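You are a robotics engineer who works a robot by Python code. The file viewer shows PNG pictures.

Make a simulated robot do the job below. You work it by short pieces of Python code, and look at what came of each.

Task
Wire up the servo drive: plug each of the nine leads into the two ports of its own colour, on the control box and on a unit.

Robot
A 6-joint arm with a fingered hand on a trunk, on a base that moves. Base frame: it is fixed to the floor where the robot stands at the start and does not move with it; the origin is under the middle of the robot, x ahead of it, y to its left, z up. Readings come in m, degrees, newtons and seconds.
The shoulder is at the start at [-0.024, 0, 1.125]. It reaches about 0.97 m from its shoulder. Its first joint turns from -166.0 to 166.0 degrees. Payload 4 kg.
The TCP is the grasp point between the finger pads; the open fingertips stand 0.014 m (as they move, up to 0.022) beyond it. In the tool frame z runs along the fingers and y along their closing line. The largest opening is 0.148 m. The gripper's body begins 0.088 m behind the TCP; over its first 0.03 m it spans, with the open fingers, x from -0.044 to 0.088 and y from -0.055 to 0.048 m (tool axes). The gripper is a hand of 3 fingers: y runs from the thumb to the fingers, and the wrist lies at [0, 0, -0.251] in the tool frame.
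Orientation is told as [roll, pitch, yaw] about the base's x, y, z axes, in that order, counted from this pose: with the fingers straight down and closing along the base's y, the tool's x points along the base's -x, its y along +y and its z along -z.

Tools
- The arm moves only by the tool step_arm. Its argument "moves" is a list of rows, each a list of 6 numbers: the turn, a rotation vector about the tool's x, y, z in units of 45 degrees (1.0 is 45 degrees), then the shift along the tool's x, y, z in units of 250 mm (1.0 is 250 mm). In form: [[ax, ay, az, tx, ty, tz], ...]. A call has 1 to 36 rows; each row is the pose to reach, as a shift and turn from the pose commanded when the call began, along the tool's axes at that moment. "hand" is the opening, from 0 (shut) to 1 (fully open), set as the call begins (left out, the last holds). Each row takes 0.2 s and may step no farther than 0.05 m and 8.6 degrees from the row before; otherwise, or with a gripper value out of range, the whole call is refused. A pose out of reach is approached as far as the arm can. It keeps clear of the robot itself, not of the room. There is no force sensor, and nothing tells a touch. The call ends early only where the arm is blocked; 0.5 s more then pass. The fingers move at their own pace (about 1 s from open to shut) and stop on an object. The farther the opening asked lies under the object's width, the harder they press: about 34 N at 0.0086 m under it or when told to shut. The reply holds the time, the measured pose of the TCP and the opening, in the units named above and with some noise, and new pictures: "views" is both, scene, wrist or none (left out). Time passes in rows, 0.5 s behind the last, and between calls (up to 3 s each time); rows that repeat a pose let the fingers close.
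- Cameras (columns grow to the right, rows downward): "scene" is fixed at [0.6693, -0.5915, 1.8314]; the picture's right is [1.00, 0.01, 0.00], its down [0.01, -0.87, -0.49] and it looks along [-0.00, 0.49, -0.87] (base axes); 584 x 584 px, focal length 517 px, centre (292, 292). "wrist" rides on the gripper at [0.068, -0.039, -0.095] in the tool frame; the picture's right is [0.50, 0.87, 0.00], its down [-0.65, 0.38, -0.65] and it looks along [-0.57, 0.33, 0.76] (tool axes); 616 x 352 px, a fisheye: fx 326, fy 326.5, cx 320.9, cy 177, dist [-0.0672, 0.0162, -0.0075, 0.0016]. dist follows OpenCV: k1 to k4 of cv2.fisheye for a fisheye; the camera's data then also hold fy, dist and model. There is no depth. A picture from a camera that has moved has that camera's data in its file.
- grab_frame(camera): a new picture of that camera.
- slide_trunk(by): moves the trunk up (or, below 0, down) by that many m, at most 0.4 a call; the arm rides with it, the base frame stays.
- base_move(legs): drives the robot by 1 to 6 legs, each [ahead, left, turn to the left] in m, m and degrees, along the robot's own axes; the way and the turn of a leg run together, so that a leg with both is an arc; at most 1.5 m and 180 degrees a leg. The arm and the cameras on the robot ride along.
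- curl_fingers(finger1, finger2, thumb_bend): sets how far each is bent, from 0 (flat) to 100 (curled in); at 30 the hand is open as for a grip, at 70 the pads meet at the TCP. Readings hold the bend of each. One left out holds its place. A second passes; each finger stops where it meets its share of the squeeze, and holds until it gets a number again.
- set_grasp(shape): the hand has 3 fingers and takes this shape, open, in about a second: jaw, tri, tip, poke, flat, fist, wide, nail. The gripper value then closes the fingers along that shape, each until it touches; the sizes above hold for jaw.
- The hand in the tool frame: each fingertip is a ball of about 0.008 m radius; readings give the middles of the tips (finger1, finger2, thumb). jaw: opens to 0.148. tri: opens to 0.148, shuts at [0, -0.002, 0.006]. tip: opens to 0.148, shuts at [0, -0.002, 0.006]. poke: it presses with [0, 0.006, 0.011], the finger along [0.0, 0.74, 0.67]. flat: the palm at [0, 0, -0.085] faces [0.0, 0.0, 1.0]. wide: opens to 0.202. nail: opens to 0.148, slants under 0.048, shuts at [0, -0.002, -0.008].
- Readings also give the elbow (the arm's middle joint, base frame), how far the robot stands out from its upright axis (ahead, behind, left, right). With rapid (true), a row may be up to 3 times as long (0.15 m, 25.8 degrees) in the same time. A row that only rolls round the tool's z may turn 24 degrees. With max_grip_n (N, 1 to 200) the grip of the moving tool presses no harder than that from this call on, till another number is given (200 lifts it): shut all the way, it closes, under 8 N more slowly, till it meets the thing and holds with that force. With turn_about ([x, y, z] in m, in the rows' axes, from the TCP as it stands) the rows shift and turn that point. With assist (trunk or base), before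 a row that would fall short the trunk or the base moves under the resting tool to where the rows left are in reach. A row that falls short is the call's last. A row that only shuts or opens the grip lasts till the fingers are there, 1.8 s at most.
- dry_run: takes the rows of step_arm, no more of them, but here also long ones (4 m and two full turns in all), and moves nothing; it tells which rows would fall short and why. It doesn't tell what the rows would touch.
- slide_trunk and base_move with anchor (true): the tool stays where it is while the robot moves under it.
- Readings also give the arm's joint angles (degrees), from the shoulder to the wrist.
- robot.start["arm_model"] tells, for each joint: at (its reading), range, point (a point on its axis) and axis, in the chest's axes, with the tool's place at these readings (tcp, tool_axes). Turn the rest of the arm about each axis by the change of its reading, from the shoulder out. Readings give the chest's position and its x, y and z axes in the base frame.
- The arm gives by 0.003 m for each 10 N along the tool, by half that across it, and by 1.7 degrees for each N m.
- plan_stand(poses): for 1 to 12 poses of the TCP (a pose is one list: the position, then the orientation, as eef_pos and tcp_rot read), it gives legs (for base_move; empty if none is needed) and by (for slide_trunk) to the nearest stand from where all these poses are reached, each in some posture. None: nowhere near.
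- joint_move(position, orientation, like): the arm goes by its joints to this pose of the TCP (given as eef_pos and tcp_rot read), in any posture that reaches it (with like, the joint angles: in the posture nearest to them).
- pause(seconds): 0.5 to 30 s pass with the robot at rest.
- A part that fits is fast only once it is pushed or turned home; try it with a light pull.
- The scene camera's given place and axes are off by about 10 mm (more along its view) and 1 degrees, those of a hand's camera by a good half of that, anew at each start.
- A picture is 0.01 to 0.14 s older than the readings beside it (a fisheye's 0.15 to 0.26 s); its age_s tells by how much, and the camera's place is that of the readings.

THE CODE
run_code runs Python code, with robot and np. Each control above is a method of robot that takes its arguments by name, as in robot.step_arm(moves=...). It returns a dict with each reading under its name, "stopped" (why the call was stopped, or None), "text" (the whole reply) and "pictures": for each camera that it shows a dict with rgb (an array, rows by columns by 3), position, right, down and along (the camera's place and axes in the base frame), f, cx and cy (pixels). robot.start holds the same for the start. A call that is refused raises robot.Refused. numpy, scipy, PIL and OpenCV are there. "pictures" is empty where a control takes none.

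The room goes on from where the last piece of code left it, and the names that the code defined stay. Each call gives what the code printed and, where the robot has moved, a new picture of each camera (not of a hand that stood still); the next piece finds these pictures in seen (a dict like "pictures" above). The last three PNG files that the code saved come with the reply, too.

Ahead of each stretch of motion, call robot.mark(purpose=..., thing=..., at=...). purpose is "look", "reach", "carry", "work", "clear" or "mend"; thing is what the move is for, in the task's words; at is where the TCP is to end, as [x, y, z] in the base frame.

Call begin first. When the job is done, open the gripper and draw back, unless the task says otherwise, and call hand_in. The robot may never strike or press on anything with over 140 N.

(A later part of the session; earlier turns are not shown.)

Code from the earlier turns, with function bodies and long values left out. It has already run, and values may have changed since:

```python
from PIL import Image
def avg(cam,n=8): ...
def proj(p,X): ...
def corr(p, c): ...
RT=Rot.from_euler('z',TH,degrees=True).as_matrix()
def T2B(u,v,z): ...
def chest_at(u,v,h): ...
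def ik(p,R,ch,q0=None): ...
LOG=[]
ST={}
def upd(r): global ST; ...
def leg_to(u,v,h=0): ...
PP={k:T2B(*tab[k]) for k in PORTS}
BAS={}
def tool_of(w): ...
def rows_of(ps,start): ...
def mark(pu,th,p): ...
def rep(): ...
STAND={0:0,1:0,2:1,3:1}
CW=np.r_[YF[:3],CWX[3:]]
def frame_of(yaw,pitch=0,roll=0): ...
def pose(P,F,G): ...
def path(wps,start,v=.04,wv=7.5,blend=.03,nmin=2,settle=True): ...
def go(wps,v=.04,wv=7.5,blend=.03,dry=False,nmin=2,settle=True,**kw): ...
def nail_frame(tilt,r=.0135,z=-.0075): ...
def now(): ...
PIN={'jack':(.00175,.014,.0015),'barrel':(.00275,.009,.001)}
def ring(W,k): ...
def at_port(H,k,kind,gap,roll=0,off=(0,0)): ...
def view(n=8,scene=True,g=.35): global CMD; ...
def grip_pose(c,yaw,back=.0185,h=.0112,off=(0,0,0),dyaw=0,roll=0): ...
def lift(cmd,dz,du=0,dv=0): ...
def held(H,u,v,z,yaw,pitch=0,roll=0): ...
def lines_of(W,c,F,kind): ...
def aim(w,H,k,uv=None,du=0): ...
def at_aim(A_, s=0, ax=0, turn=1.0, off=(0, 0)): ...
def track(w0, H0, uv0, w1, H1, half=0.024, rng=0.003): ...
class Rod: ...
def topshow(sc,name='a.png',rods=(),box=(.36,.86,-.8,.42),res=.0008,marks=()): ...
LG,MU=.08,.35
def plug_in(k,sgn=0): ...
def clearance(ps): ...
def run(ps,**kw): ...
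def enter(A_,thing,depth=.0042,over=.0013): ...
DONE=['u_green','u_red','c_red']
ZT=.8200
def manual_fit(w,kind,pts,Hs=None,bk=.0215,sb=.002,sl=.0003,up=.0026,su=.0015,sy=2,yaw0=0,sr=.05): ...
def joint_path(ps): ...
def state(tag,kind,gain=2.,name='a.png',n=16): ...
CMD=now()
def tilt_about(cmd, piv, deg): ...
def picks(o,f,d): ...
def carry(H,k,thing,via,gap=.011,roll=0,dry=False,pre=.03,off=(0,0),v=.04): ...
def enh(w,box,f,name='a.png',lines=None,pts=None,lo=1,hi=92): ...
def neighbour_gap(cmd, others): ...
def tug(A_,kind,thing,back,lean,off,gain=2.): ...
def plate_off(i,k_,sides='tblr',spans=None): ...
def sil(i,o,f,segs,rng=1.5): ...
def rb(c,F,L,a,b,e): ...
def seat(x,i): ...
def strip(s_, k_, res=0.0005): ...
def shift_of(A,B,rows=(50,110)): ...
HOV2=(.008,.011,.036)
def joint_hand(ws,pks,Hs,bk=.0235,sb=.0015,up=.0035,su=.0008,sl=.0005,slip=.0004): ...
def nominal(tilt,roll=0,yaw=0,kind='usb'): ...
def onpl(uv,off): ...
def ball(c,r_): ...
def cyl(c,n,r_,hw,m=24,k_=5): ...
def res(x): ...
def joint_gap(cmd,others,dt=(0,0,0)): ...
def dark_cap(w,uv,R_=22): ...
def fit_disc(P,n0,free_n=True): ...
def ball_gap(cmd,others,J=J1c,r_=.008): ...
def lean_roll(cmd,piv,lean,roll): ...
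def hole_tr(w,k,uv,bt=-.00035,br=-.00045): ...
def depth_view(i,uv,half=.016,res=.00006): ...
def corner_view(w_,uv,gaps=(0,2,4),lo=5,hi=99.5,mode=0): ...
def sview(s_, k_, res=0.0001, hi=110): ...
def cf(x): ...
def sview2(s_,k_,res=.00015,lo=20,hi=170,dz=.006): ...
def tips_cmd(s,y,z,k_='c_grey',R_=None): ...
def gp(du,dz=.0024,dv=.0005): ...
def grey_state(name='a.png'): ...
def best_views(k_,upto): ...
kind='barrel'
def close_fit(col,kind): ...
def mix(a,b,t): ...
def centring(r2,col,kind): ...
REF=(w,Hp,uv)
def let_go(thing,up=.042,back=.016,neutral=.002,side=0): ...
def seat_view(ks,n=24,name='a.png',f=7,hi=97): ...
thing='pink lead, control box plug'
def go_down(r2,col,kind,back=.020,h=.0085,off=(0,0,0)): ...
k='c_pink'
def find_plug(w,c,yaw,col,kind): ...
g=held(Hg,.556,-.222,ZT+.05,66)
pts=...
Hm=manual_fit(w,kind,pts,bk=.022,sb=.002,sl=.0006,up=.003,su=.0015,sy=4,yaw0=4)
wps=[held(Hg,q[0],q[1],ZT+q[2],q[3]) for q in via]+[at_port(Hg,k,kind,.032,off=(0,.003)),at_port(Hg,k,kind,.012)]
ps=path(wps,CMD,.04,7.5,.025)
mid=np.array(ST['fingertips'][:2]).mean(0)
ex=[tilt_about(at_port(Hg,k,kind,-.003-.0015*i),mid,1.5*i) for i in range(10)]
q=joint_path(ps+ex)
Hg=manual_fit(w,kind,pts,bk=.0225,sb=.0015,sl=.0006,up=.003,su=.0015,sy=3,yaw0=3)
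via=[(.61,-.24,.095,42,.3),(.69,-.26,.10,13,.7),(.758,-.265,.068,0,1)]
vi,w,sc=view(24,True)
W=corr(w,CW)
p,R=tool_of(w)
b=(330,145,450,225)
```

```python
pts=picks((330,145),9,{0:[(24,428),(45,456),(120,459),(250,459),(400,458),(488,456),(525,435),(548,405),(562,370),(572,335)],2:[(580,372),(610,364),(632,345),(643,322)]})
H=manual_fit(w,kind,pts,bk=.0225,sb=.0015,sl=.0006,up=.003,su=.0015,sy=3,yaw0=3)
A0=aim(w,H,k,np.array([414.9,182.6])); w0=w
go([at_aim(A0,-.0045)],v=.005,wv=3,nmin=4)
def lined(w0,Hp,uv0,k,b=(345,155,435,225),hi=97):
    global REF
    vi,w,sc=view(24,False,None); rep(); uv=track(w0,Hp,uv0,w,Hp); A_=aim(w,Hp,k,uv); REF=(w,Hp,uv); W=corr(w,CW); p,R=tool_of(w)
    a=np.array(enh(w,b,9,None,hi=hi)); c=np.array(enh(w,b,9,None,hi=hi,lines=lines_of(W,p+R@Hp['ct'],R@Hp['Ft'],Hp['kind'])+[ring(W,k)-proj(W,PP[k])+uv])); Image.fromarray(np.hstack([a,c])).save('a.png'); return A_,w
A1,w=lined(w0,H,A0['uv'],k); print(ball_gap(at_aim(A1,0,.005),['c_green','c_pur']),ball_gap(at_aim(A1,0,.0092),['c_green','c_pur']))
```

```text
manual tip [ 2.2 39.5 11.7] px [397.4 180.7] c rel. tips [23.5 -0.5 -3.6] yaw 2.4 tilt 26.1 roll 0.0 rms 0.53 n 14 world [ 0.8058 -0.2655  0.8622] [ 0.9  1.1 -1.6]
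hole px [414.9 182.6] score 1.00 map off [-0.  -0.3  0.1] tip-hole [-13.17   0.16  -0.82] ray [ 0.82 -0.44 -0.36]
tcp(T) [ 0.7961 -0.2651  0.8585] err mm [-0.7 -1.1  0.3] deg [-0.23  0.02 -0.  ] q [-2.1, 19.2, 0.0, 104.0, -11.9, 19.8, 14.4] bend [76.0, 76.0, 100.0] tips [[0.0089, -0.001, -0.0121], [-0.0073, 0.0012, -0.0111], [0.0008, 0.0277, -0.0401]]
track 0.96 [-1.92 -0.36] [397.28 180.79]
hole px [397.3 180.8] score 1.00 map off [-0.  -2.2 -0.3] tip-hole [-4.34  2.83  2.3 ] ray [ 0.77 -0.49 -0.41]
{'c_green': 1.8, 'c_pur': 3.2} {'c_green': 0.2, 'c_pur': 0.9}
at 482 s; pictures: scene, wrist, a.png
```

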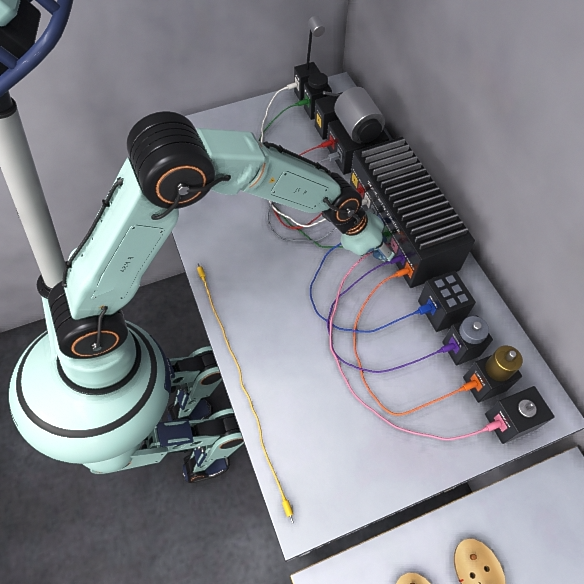

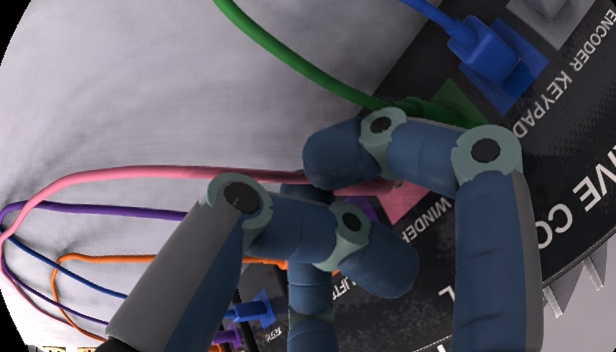

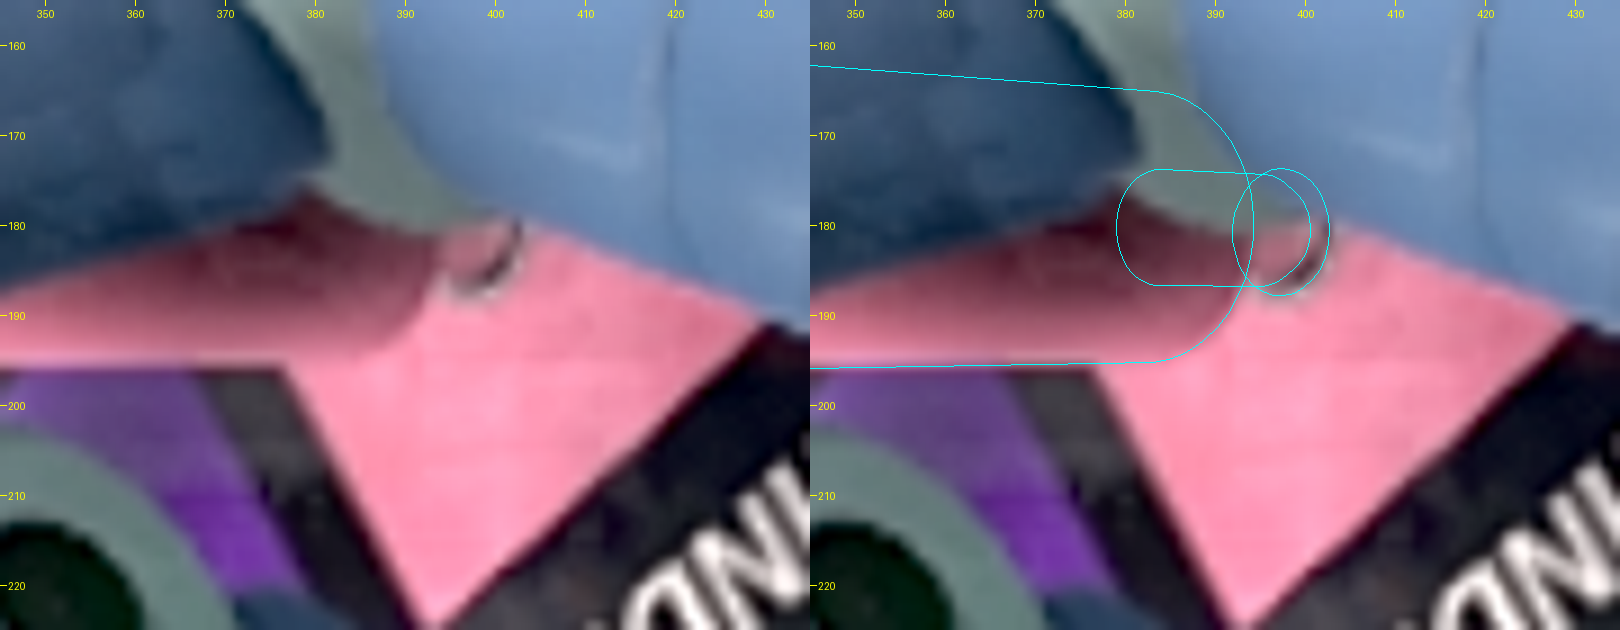

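```python
enter(A1,thing,depth=.0055); w,sc,uv=state('entered',kind,1.4); print(ball_gap(now(),['c_green','c_pur']))
```

```text
tcp(T) [ 0.8055 -0.2673  0.8565] err mm [-1.3 -0.3  0.7] deg [-0.14  0.06 -0.01] q [-1.7, 20.5, 0.0, 102.1, -10.7, 20.4, 13.0] bend [76.0, 76.0, 100.0] tips [[0.0089, -0.001, -0.0121], [-0.0078, -0.0001, -0.0108], [0.0003, 0.0283, -0.0417]]
track 0.95 [ 1.47 -0.26] [390.73 178.22]
entered flush centre rel. tips [28.1  0.5 -3.7]
{'c_green': 2.6, 'c_pur': 4.0}
at 483 s; pictures: scene, wrist, a.png
```

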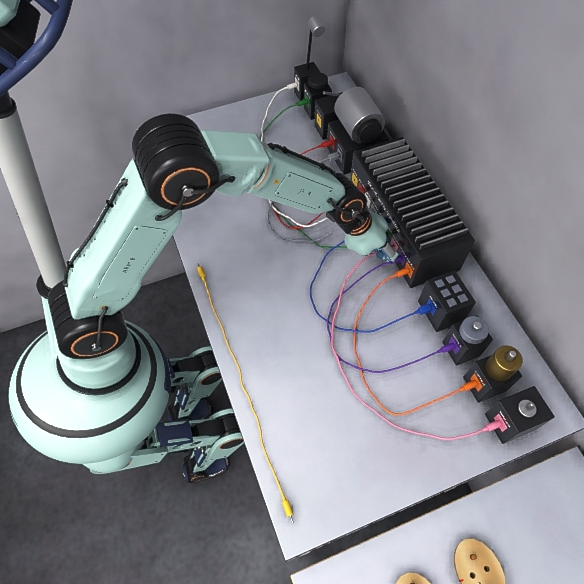

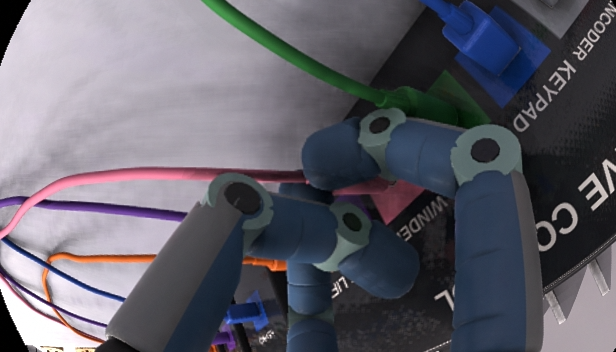

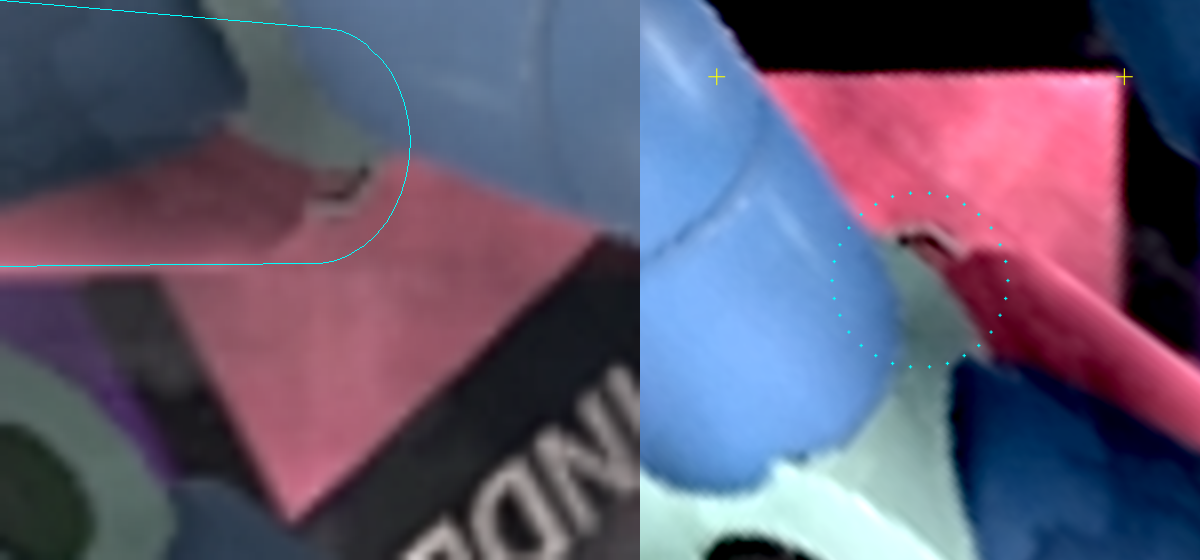

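```python
MID=np.array(ST['fingertips'][:2]).mean(0); off=(.0006,0); pin=PIN[kind][1]
ps=path([tilt_about(at_aim(A1,0,pin+.0015,off=off),MID,3),tilt_about(at_aim(A1,0,pin+.0125,off=off),MID,7)],CMD,.003,2.,.003,5); joint_path(ps); run(ps)
w,sc,uv=state('pressed',kind,1.4); print(ball_gap(now(),['c_green','c_pur']))
scC=avg('scene',12); Image.fromarray(np.hstack([sview2(scC,q,hi=200) for q in ['c_green','c_pink','c_pur','u_pink']])).save('b.png')
```

```text
min |j5| 11 max step [0. 0. 1. 2. 2. 2.] range [ -2.  21. 102. -21.  11.  13.] [ -2.  21. 104. -11.  20.  23.] err 0.0
tcp(T) [ 0.8188 -0.2672  0.858 ] err mm [-5.2 -0.9  1.4] deg [ 0.17  0.23 -0.12] q [-1.7, 20.4, 0.0, 105.1, -19.9, 11.0, 22.5] bend [78.0, 77.0, 100.0] tips [[0.0077, -0.0049, -0.0149], [-0.008, -0.0041, -0.0138], [-0.0007, 0.0283, -0.0391]]
track 0.95 [ 1.43 -0.52] [365.   169.06]
pressed flush centre rel. tips [21.   0.8 -5.1]
{'c_green': 2.3, 'c_pur': 1.8}
at 485 s; pictures: scene, wrist, a.png, b.png
```

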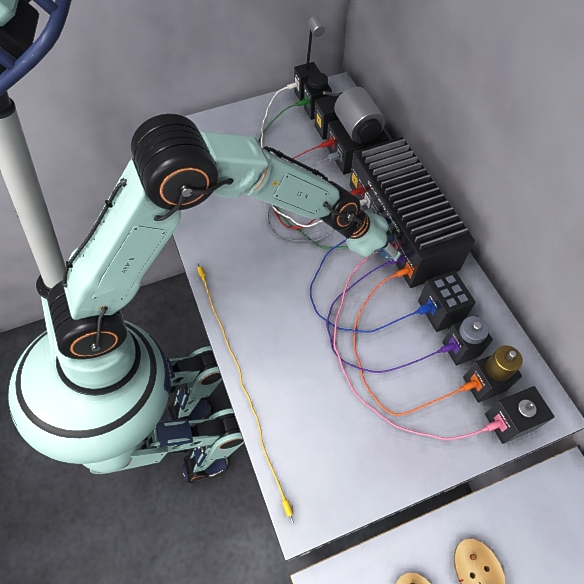

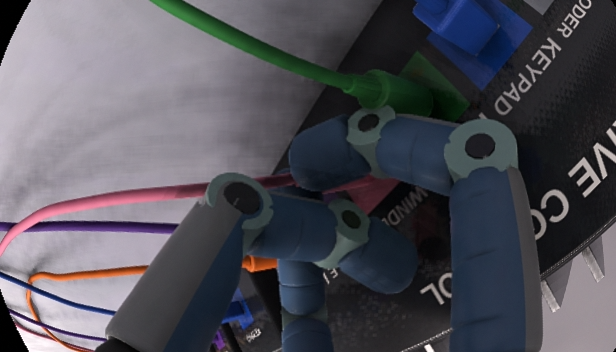

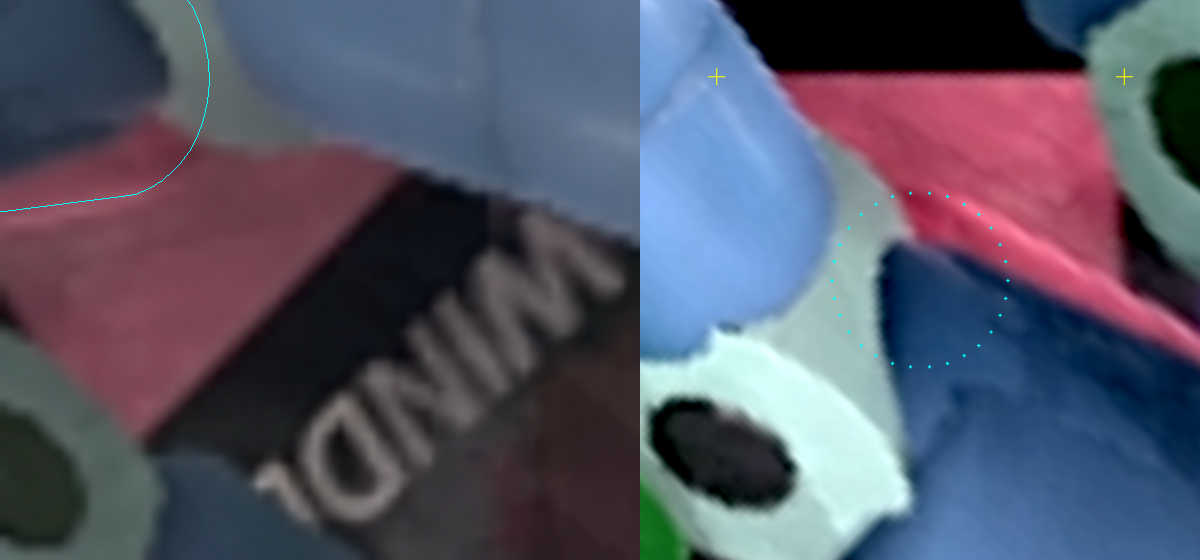

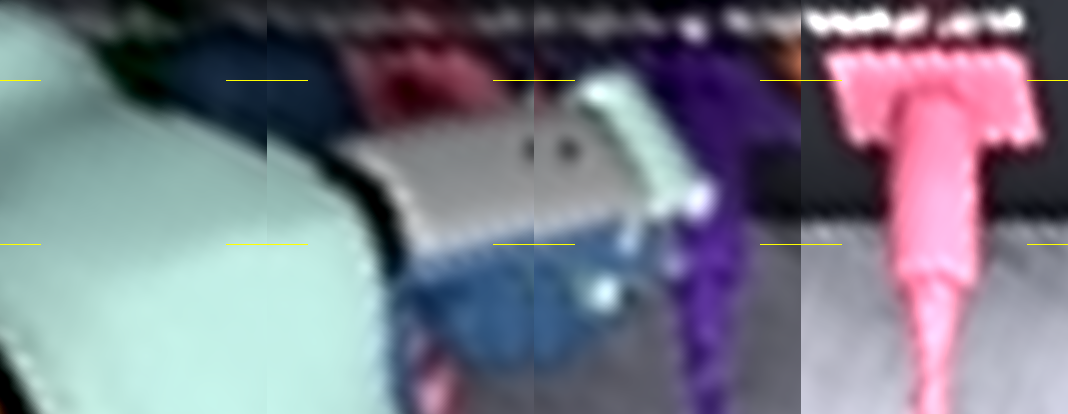

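```python
w,sc,uv=tug(A1,kind,thing,.0002,7,(.0003,-.0004),1.4)
```

```text
tcp(T) [ 0.8119 -0.2659  0.8566] err mm [0.6 0.7 0.4] deg [ 0.18  0.2  -0.06] q [-1.8, 19.5, 0.0, 106.9, -21.9, 10.0, 24.6] bend [76.0, 76.0, 100.0] tips [[0.0076, 0.0001, -0.012], [-0.0064, 0.0016, -0.0101], [0.0002, 0.0283, -0.0374]]
track 0.95 [ 2.34 -0.2 ] [377.13 172.09]
pulled flush centre rel. tips [21.6 -0.1 -3.5]
at 487 s; pictures: scene, wrist, a.png
```

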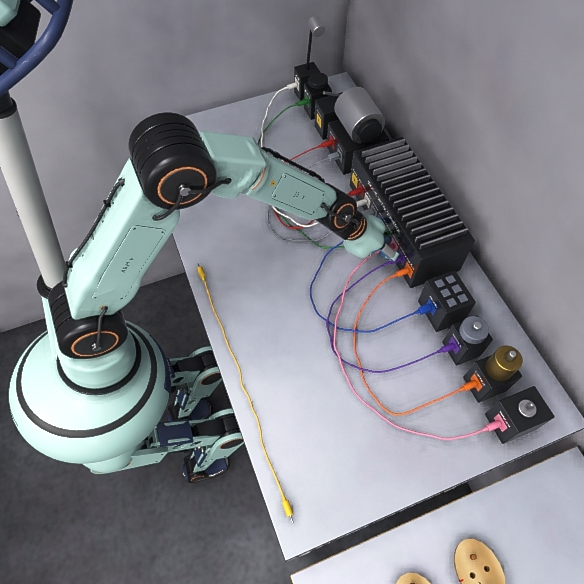

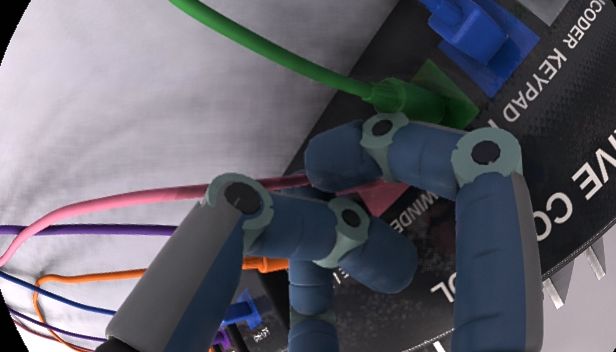

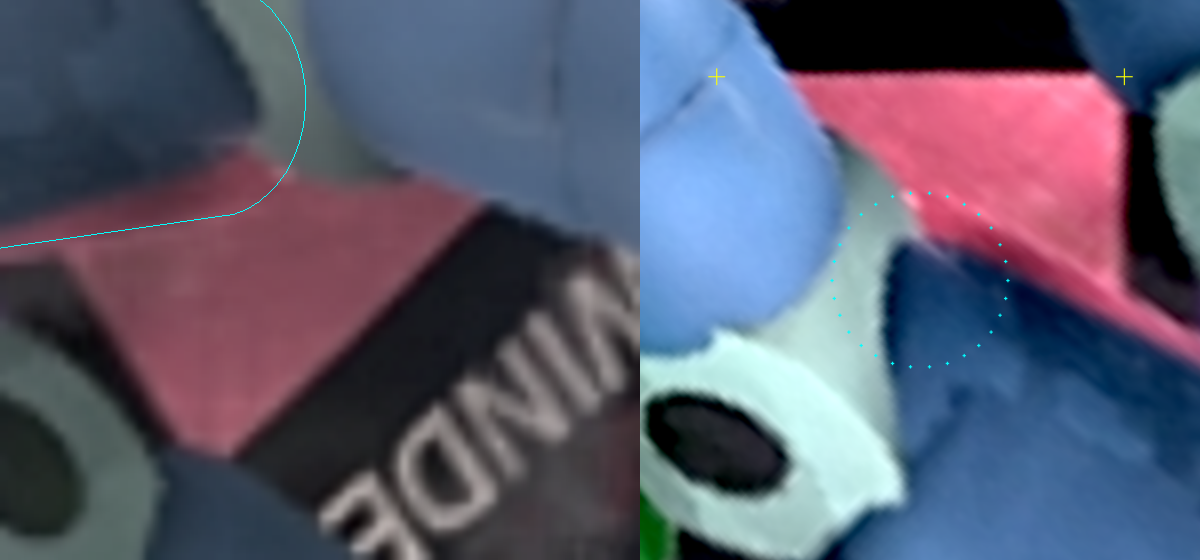

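```python
let_go(thing,up=.044,back=.008); DONE.append(k); w,sc=seat_view(['c_pink','c_green'])
```

```text
tcp(T) [ 0.8048 -0.2655  0.9007] err mm [-0.5  1.1  0.5] deg [-0.13 -0.04 -0.02] q [-2.0, 14.5, 0.0, 106.8, -16.4, 14.6, 18.9] bend [70.0, 69.0, 58.0] tips [[0.0159, 0.0088, -0.0081], [-0.0163, 0.0104, -0.0083], [-0.0001, -0.0192, -0.0081]]
at 488 s; pictures: scene, wrist, a.png
```

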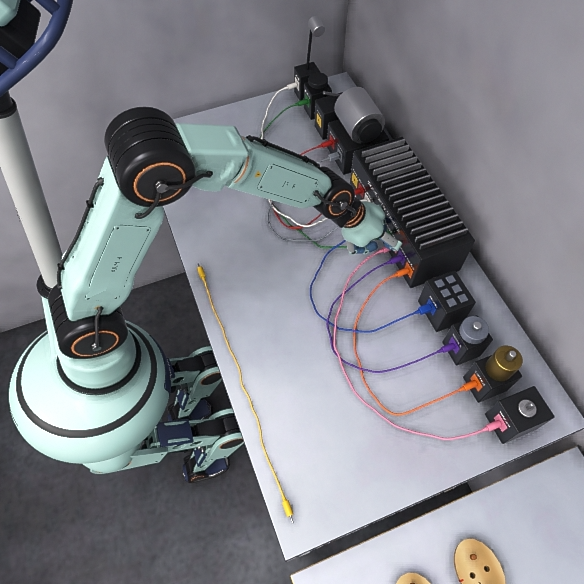

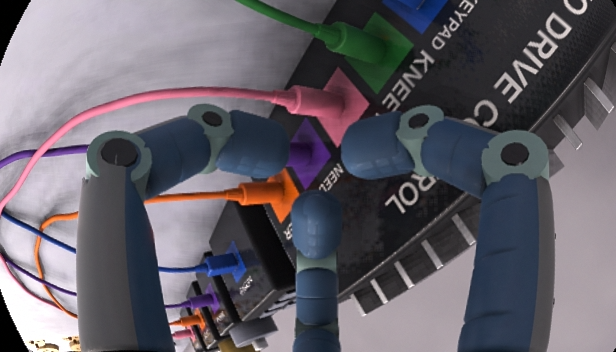

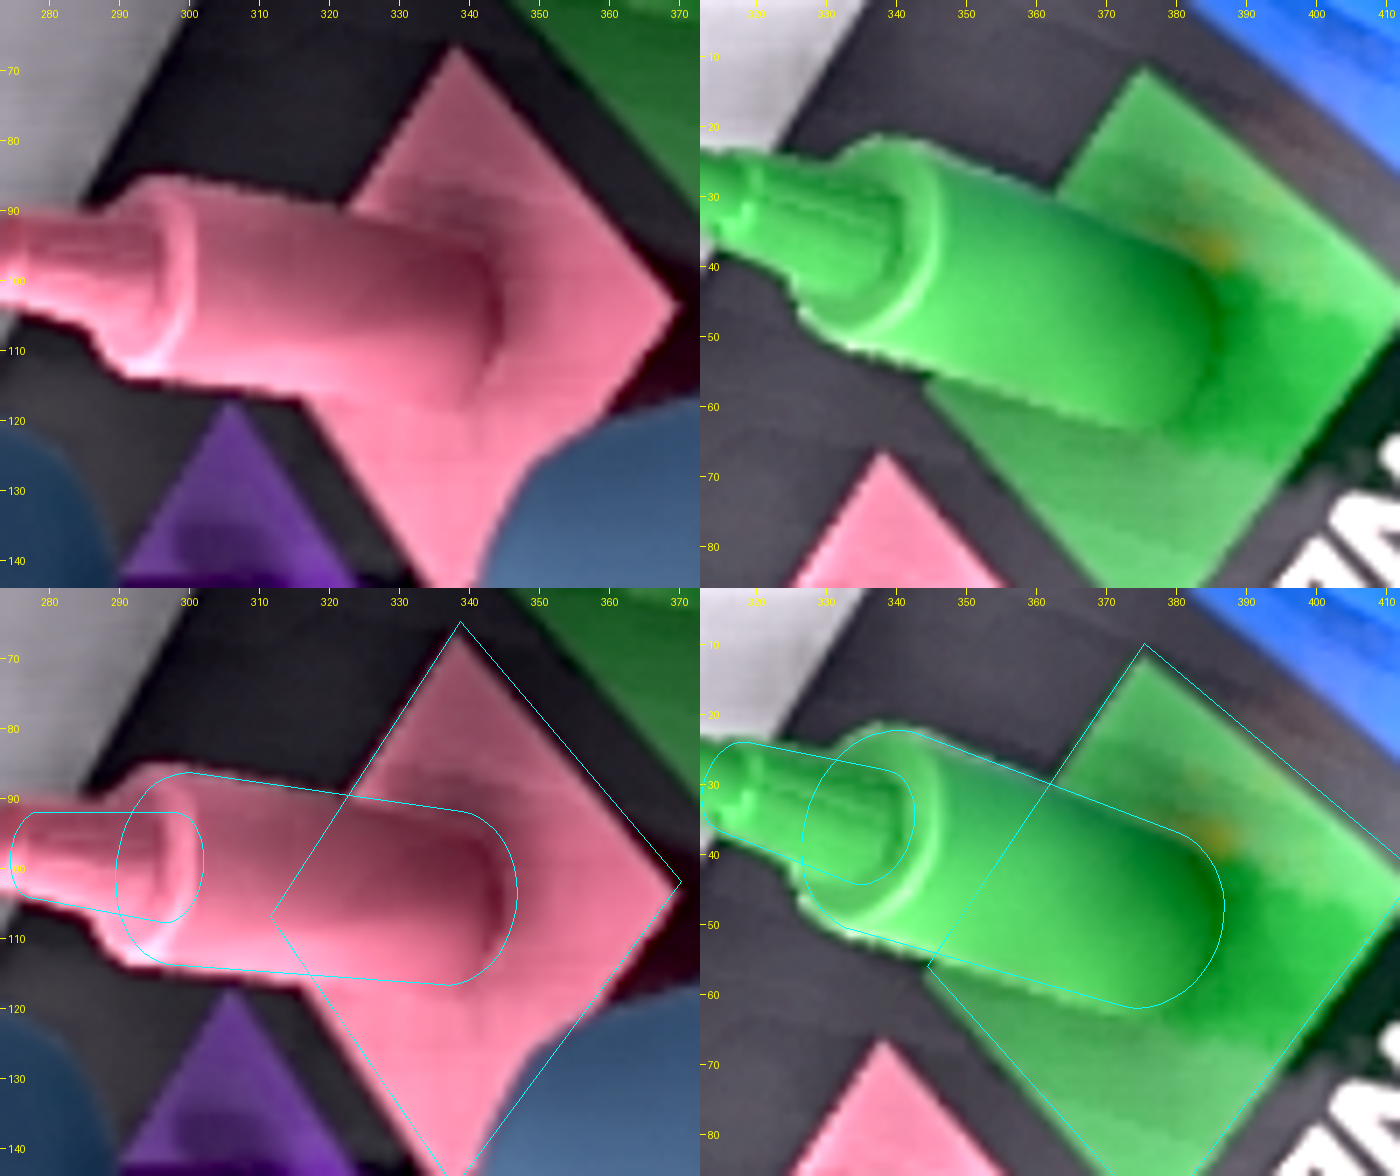

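```python
TILT=24; GB=nail_frame(TILT,r=.0115)
P=np.array([(.416,-.71,.006),(.416,-.65,.002),(.418,-.40,.002),(.414,-.20,.002),(.4147,-.132,.006)])
for name,viaY in (('direct',[(.425,-.11,.045,86),(.52,.02,.09,55),(.66,.13,.10,20),(.755,.169,.068,0)]),('wide',[(.42,-.10,.045,88),(.47,.07,.09,65),(.63,.165,.10,15),(.755,.169,.068,0)])):
    rd=Rod(P,LG,MU).carry(-1,viaY+plug_in('u_yel')); d=rd.x[0]-rd.x[2]; print(name,rd.x[0].round(3),np.degrees(np.arctan2(d[1],d[0])).round(0),round(rd.Tmax,2))
    if name=='direct': rdA=rd
    else: rdB=rd
topshow(avg('scene',4),'a.png',rods=[(rdA.x,(255,128,0)),(rdB.x,(0,255,255))])
x,y,hd=ST['robot x, y, heading']; print('base',(np.array([x,y,0])@RT).round(3))
def portpose(k_,lean): return pose(PP[k_]-.024*RT[:,0],frame_of(0),nail_frame(24+lean,r=.0115))
cR=rdB.x[0]; dR=rdB.x[0]-rdB.x[2]; yR=np.degrees(np.arctan2(dR[1],dR[0]))
for bv in(-.08,-.03,.02):
    ch=chest_at(.229,bv,0); print('base v',bv)
    for nm,ps_ in(('L',grip_pose(T2B(.4147,-.1453,.8262),90)),('u_yel',portpose('u_yel',5)),('u_grey',portpose('u_grey',8)),('R',grip_pose(T2B(cR[0],cR[1],.8262),yR)),('c_yel',portpose('c_yel',6))):
        q,e=ik(ps_[0],ps_[1],ch,np.array([0,15,115,0,25,{'L':-100,'R':100}.get(nm,0)])); print('  ',nm,q.round(0),round(e*1000,1))
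```

```text
direct [ 0.478 -0.24   0.006] -115.0 0.22
wide [ 0.455 -0.22   0.006] -118.0 0.22
base [ 0.229 -0.271  0.   ]
base v -0.08
   L [  42.    4.  144.   35.   47. -162.] 0.0
   u_yel [-27.  29.  89. -37.  30.  55.] 0.0
   u_grey [-14.  22. 102. -37.  16.  46.] 0.0
   R [  6.   4. 138. -34.  40. 140.] 0.0
   c_yel [ -3.  21. 103.  -8.  14.   9.] 0.0
base v -0.03
   L [  49.    9.  138.   32.   50. -165.] 0.0
   u_yel [-22.  26.  94. -35.  26.  50.] 0.0
   u_grey [ -8.  21. 104. -25.  13.  30.] 0.0
   R [ 15.   6. 137. -35.  37. 133.] 0.0
   c_yel [  3.  21. 103.   8.  14. -11.] 0.0
base v 0.02
   L [  54.   13.  131.   28.   54. -167.] 0.0
   u_yel [-17.  24.  98. -31.  22.  42.] 0.0
   u_grey [ -2.  20. 105.  -6.  11.   7.] 0.0
   R [ 24.   8. 134. -35.  35. 125.] 0.0
   c_yel [  9.  22. 102.  22.  16. -28.] 0.0
at 488 s; pictures: a.png
```

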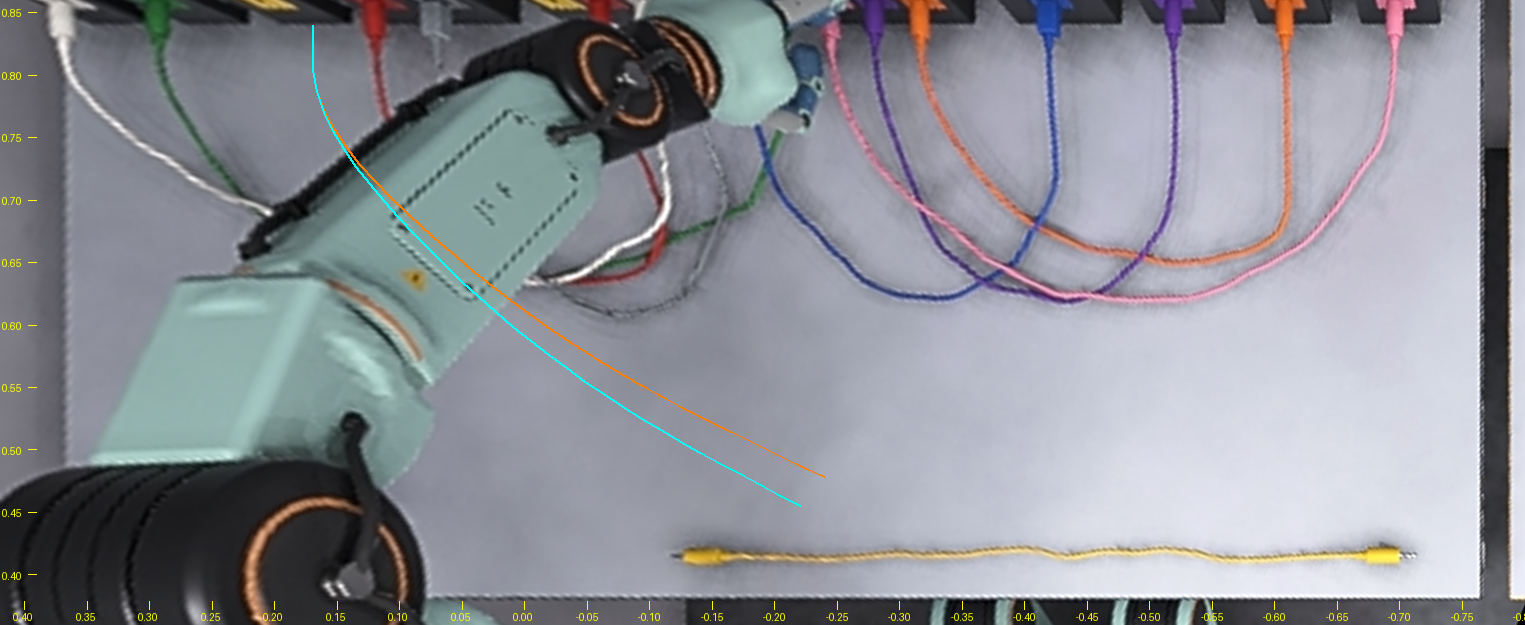

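```python
print(BAS); print(sorted(set(STAND.values())), {s_:min(i for i in STAND if STAND[i]==s_) for s_ in set(STAND.values())})
for i in range(1,len(LOG)):
    a,b=np.array(LOG[i-1]['robot x, y, heading']),np.array(LOG[i]['robot x, y, heading'])
    if np.linalg.norm((a-b)[:2])>.03: print(i,(np.r_[a[:2],0]@RT).round(3),a[2],(np.r_[b[:2],0]@RT).round(3),b[2],LOG[i]['clock']-LOG[i-1]['clock'],LOG[i]['stopped'])
```

```text
{'U0': np.float64(0.8389079397476257), 'ZP': np.float64(0.8573407163969858), 'ZA': 0.8262, 'dv': {0: array([ 2.20938308e-04,  2.45058221e-04,  3.98912784e-05, -2.03749559e-04,
        8.50592809e-04, -3.42111158e-04]), 1: array([-3.76112293e-04,  1.89182358e-04, -1.81193481e-04, -3.07061661e-04,
       -3.61688601e-04,  1.87978593e-05]), 2: array([ 7.33076419e-05, -4.33248454e-04, -1.72021156e-05,  3.21907857e-04,
       -2.24726121e-04,  2.29486227e-03]), 3: array([ 1.17513455e-06, -1.18426427e-04,  1.61110900e-04,  1.81097774e-04,
        1.16533713e-04, -1.84239059e-04])}}
[0, 1, 2, 3] {0: 0, 1: 2, 2: 22, 3: 94}
1 [0.001 0.002 0.   ] 0.1 [ 0.23  -0.224  0.   ] 22.2 2.0 None
27 [ 0.23  -0.224  0.   ] 22.2 [ 0.23  -0.084  0.   ] 22.1 2.0 None
118 [ 0.23  -0.083  0.   ] 22.1 [ 0.229 -0.271  0.   ] 22.2 2.4000000000000057 None
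at 488 s; pictures: none, as the robot has not moved
```

```python
thing='yellow lead, unit plug'; col='yel'; kind='jack'; k='u_yel'
pr=dict(c=T2B(.4147,-.1453,BAS['ZA']),yaw=90.1); DV=.201
hv=grip_pose(pr['c'],pr['yaw'],off=HOV2,back=.0195,h=.0089); mid_=lift(hv,.04,0,-DV)
via=[pose(T2B(.76,-.27,.93),frame_of(6),nail_frame(27,r=.0115)),pose(T2B(.60,-.33,.95),frame_of(45),GB)]
ps=path(via+[mid_],CMD,.045,7.5,.03); clearance(ps); q=joint_path(ps); print(q[::2].round(0)); print(robot.dry_run(moves=rows_of(ps,CMD))['text'][:200]); print(leg_to(.229,-.07))
```

```text
clear: box 0.029 table 0.078 wall 0.586 rows 17
min |j5| 16 max step [ 4.  4.  4. 12.  5. 19.] range [  -1.   -8.  107.   -9.   16. -156.] [ 46.  13. 141.  39.  61.   9.] err 0.0
[[  -1.   13.  107.   -9.   16.    9.    0.]
 [   3.    7.  112.   15.   25.  -25.    0.]
 [  11.    1.  119.   32.   31.  -59.    0.]
 [  20.   -4.  123.   38.   42.  -84.    0.]
 [  28.   -6.  128.   39.   50. -105.    0.]
 [  35.   -7.  133.   37.   56. -125.    0.]
 [  42.   -8.  138.   32.   60. -144.    0.]
 [  46.   -8.  140.   29.   61. -154.    0.]
 [  46.   -8.  141.   28.   61. -156.    0.]]
every row is in reach
fingertips at the last pose, as now bent (base frame): [[0.493, -0.183, 0.907], [0.523, -0.17, 0.907], [0.517, -0.201, 0.895]]
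[-5.946463010774136e-05, 0.2011049100678019, -0.09117762512768479]
at 488 s; pictures: scene, wrist
```

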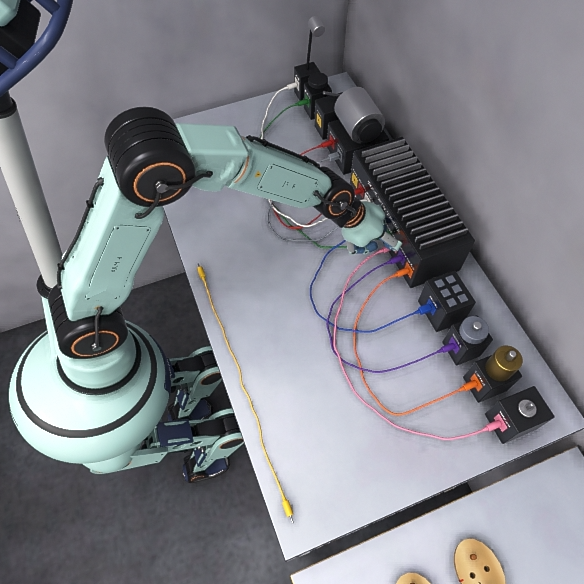

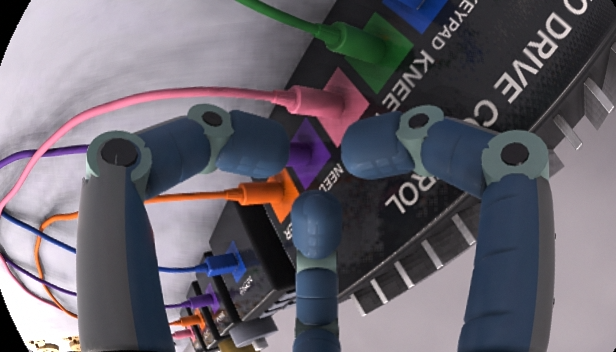

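```python
mark('reach',thing,grip_pose(pr['c'],pr['yaw'],back=.019,h=.009)[0]); run(ps)
r=upd(robot.base_move(legs=[leg_to(.229,-.07)])); print(r['stopped'],r['robot x, y, heading']); CUR=4; CMD=now(); rep()
scD=avg('scene',30); Image.fromarray(np.hstack([sview2(scD,q,hi=200) for q in ['c_green','c_pink','c_pur','u_pink','c_bl','c_grey']])).save('b.png')
ps=path([hv],CMD,.02,7.5,0,4); joint_path(ps); run(ps); upd(robot.curl_fingers(thumb_bend=100)); rep()
vi,w,sc=view(16,True,.5); r2=find_plug(w,pr['c'],pr['yaw'],col,kind)
```

```text
None [0.2424, 0.0195, 22.2]
tcp(T) [ 0.4028 -0.163   0.8964] err mm [0. 0. 0.] deg [0. 0. 0.] q [46.3, -7.8, 0.0, 140.8, 28.0, 61.1, -155.4] bend [70.0, 69.0, 58.0] tips [[0.0159, 0.0088, -0.0081], [-0.0163, 0.0104, -0.0083], [-0.0001, -0.0192, -0.0081]]
min |j5| 53 max step [1. 2. 1. 1. 3. 1.] range [  45.   -7.  141.   28.   53. -159.] [  46.   -2.  144.   31.   60. -156.] err 0.0
tcp(T) [ 0.4044 -0.1577  0.8556] err mm [ 0.7  1.4 -0.1] deg [ 0.11  0.17 -0.16] q [44.3, -2.1, 0.0, 143.6, 31.5, 53.0, -159.1] bend [70.0, 69.0, 100.0] tips [[0.0159, 0.0088, -0.0081], [-0.0163, 0.0104, -0.0083], [0.0001, 0.0262, -0.0364]]
[ 0.4134 -0.1462  0.8262] 90.3 121 0.29
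at 497 s; pictures: scene, wrist, b.png, a.png
```

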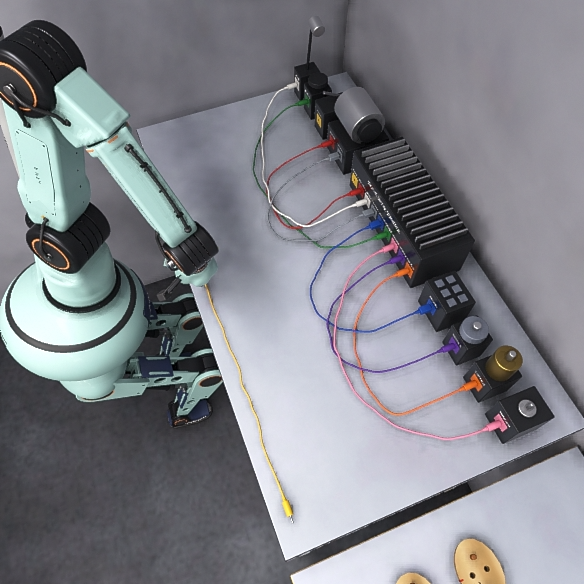

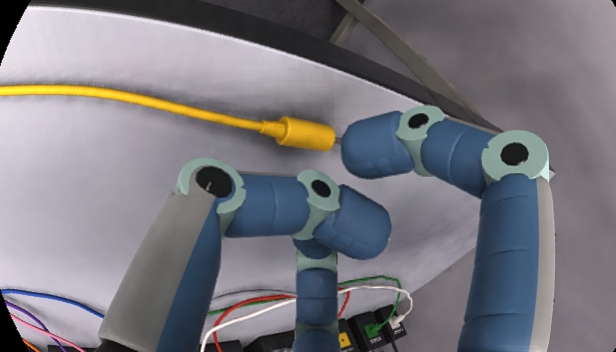

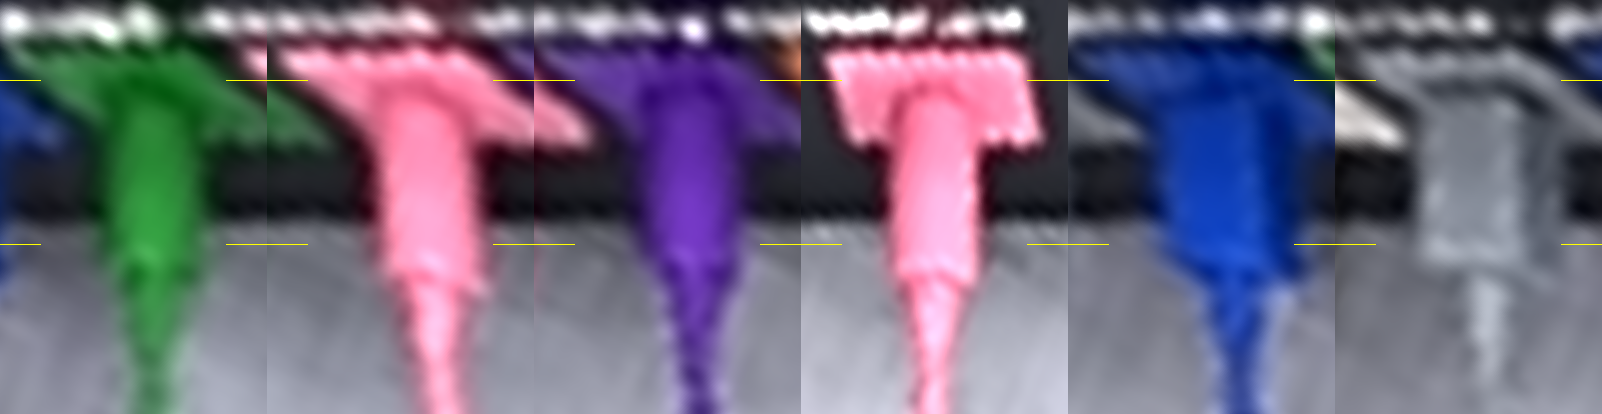

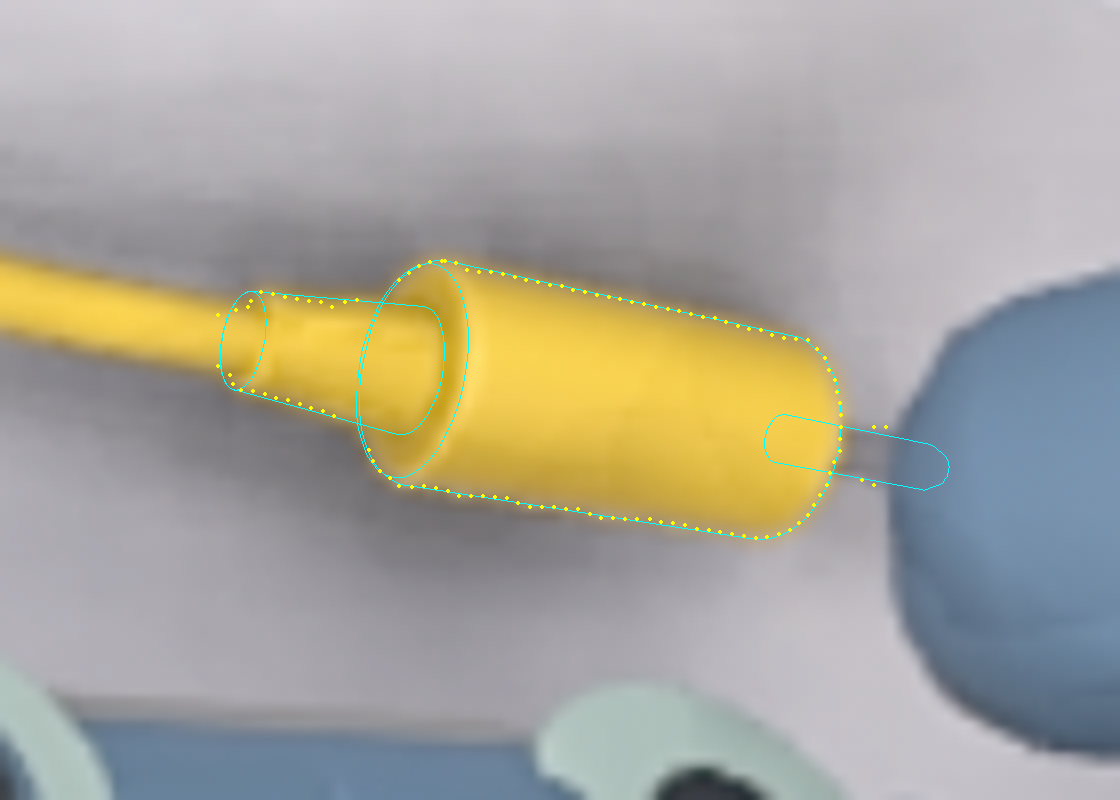

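```python
w=go_down(r2,col,kind,back=.0188,h=.009)
```

```text
tcp(T) [ 0.413  -0.1666  0.8188] err mm [-0.3  0.4 -0.7] deg [-0.   -0.11  0.14] q [43.4, 5.3, 0.0, 143.1, 35.2, 46.8, -164.2] bend [70.0, 69.0, 100.0] tips [[0.0159, 0.0088, -0.0081], [-0.0163, 0.0104, -0.0083], [-0.0003, 0.0274, -0.0378]]
boot rel. contact point [-0.5 -0.2 -3. ]
at 499 s; pictures: scene, wrist, a.png
```

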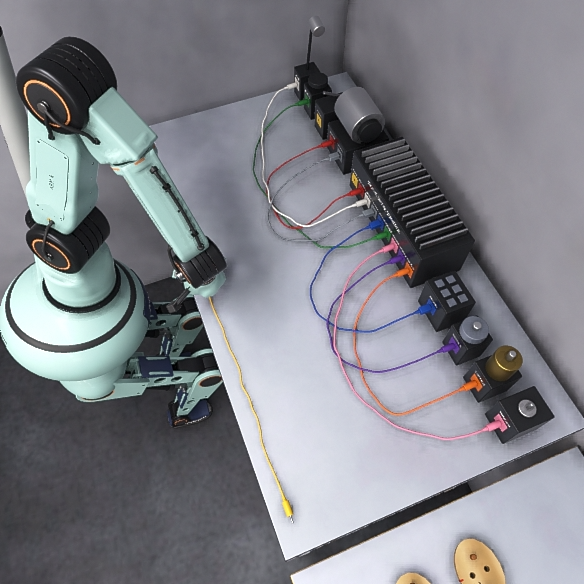

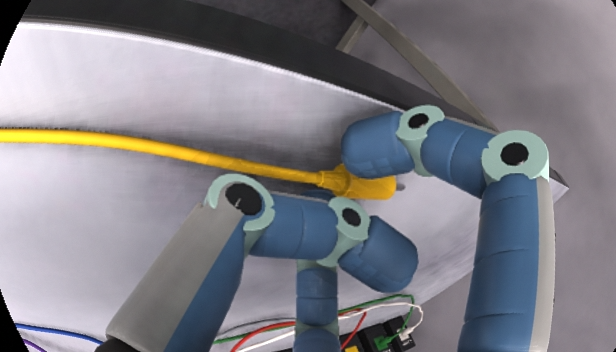

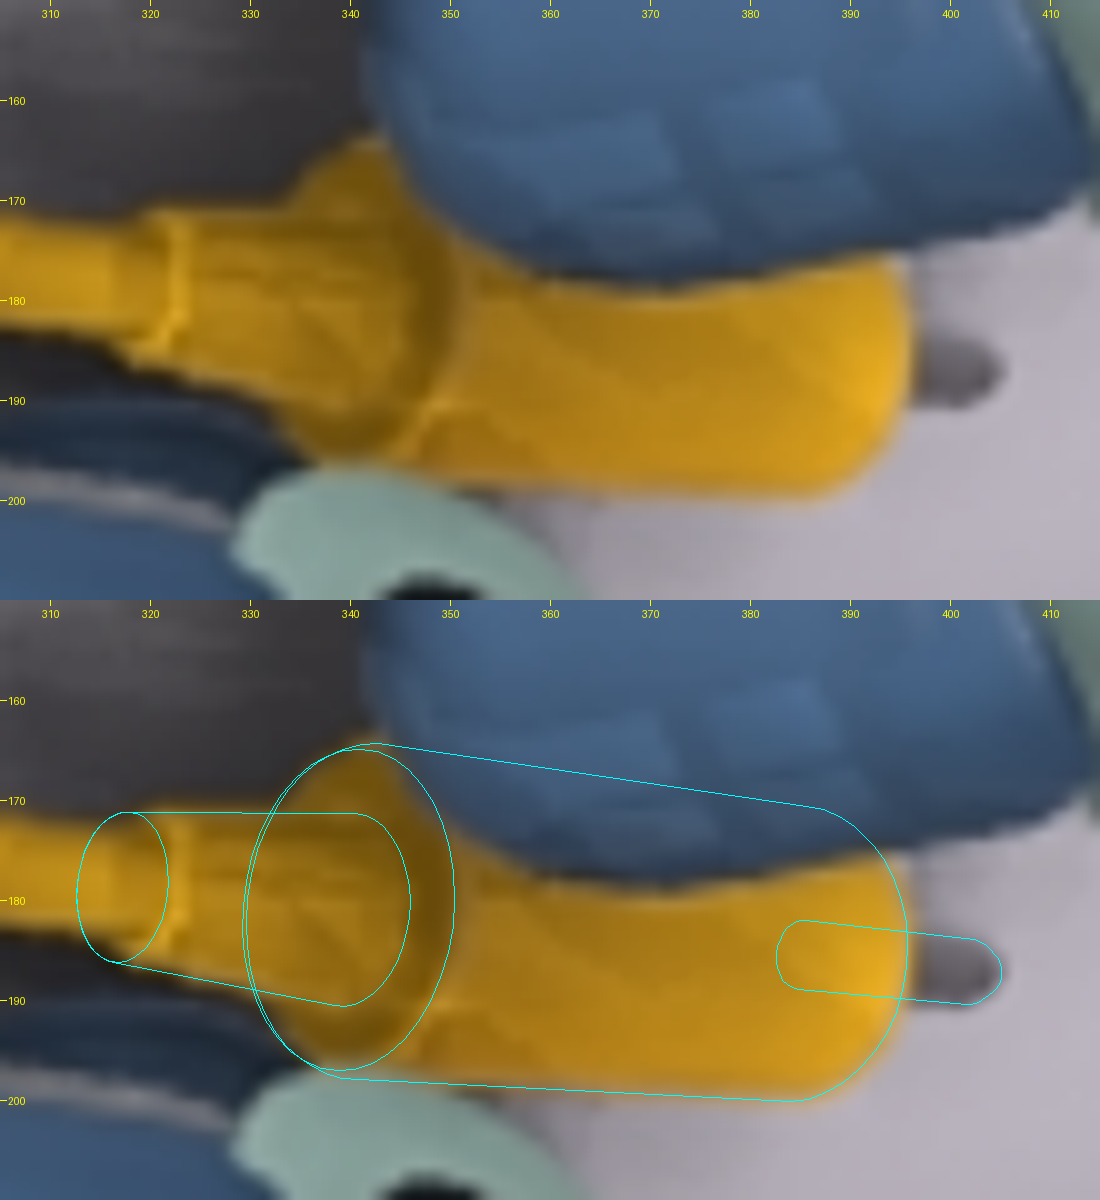

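```python
Hg,wg=close_fit(col,kind)
```

```text
tcp(T) [ 0.4125 -0.1669  0.8196] err mm [-0.8  0.1  0.2] deg [-0.04 -0.18  0.15] q [43.4, 5.2, 0.0, 143.0, 35.0, 46.9, -164.0] bend [74.0, 76.0, 100.0] tips [[0.0075, 0.0044, -0.008], [-0.0077, 0.0001, -0.0128], [0.0001, 0.0279, -0.0404]]
free tip [ 0.1 51.1  4.3] px [416.7 204.6] c rel. tips [24.6  0.  -2.1] yaw 0.2 tilt 14.4 roll -0.0 rms 0.70 n 8 world [ 0.4123 -0.1444  0.832 ] [90.7  9.6 -0.2]
at 500 s; pictures: scene, wrist, a.png
```

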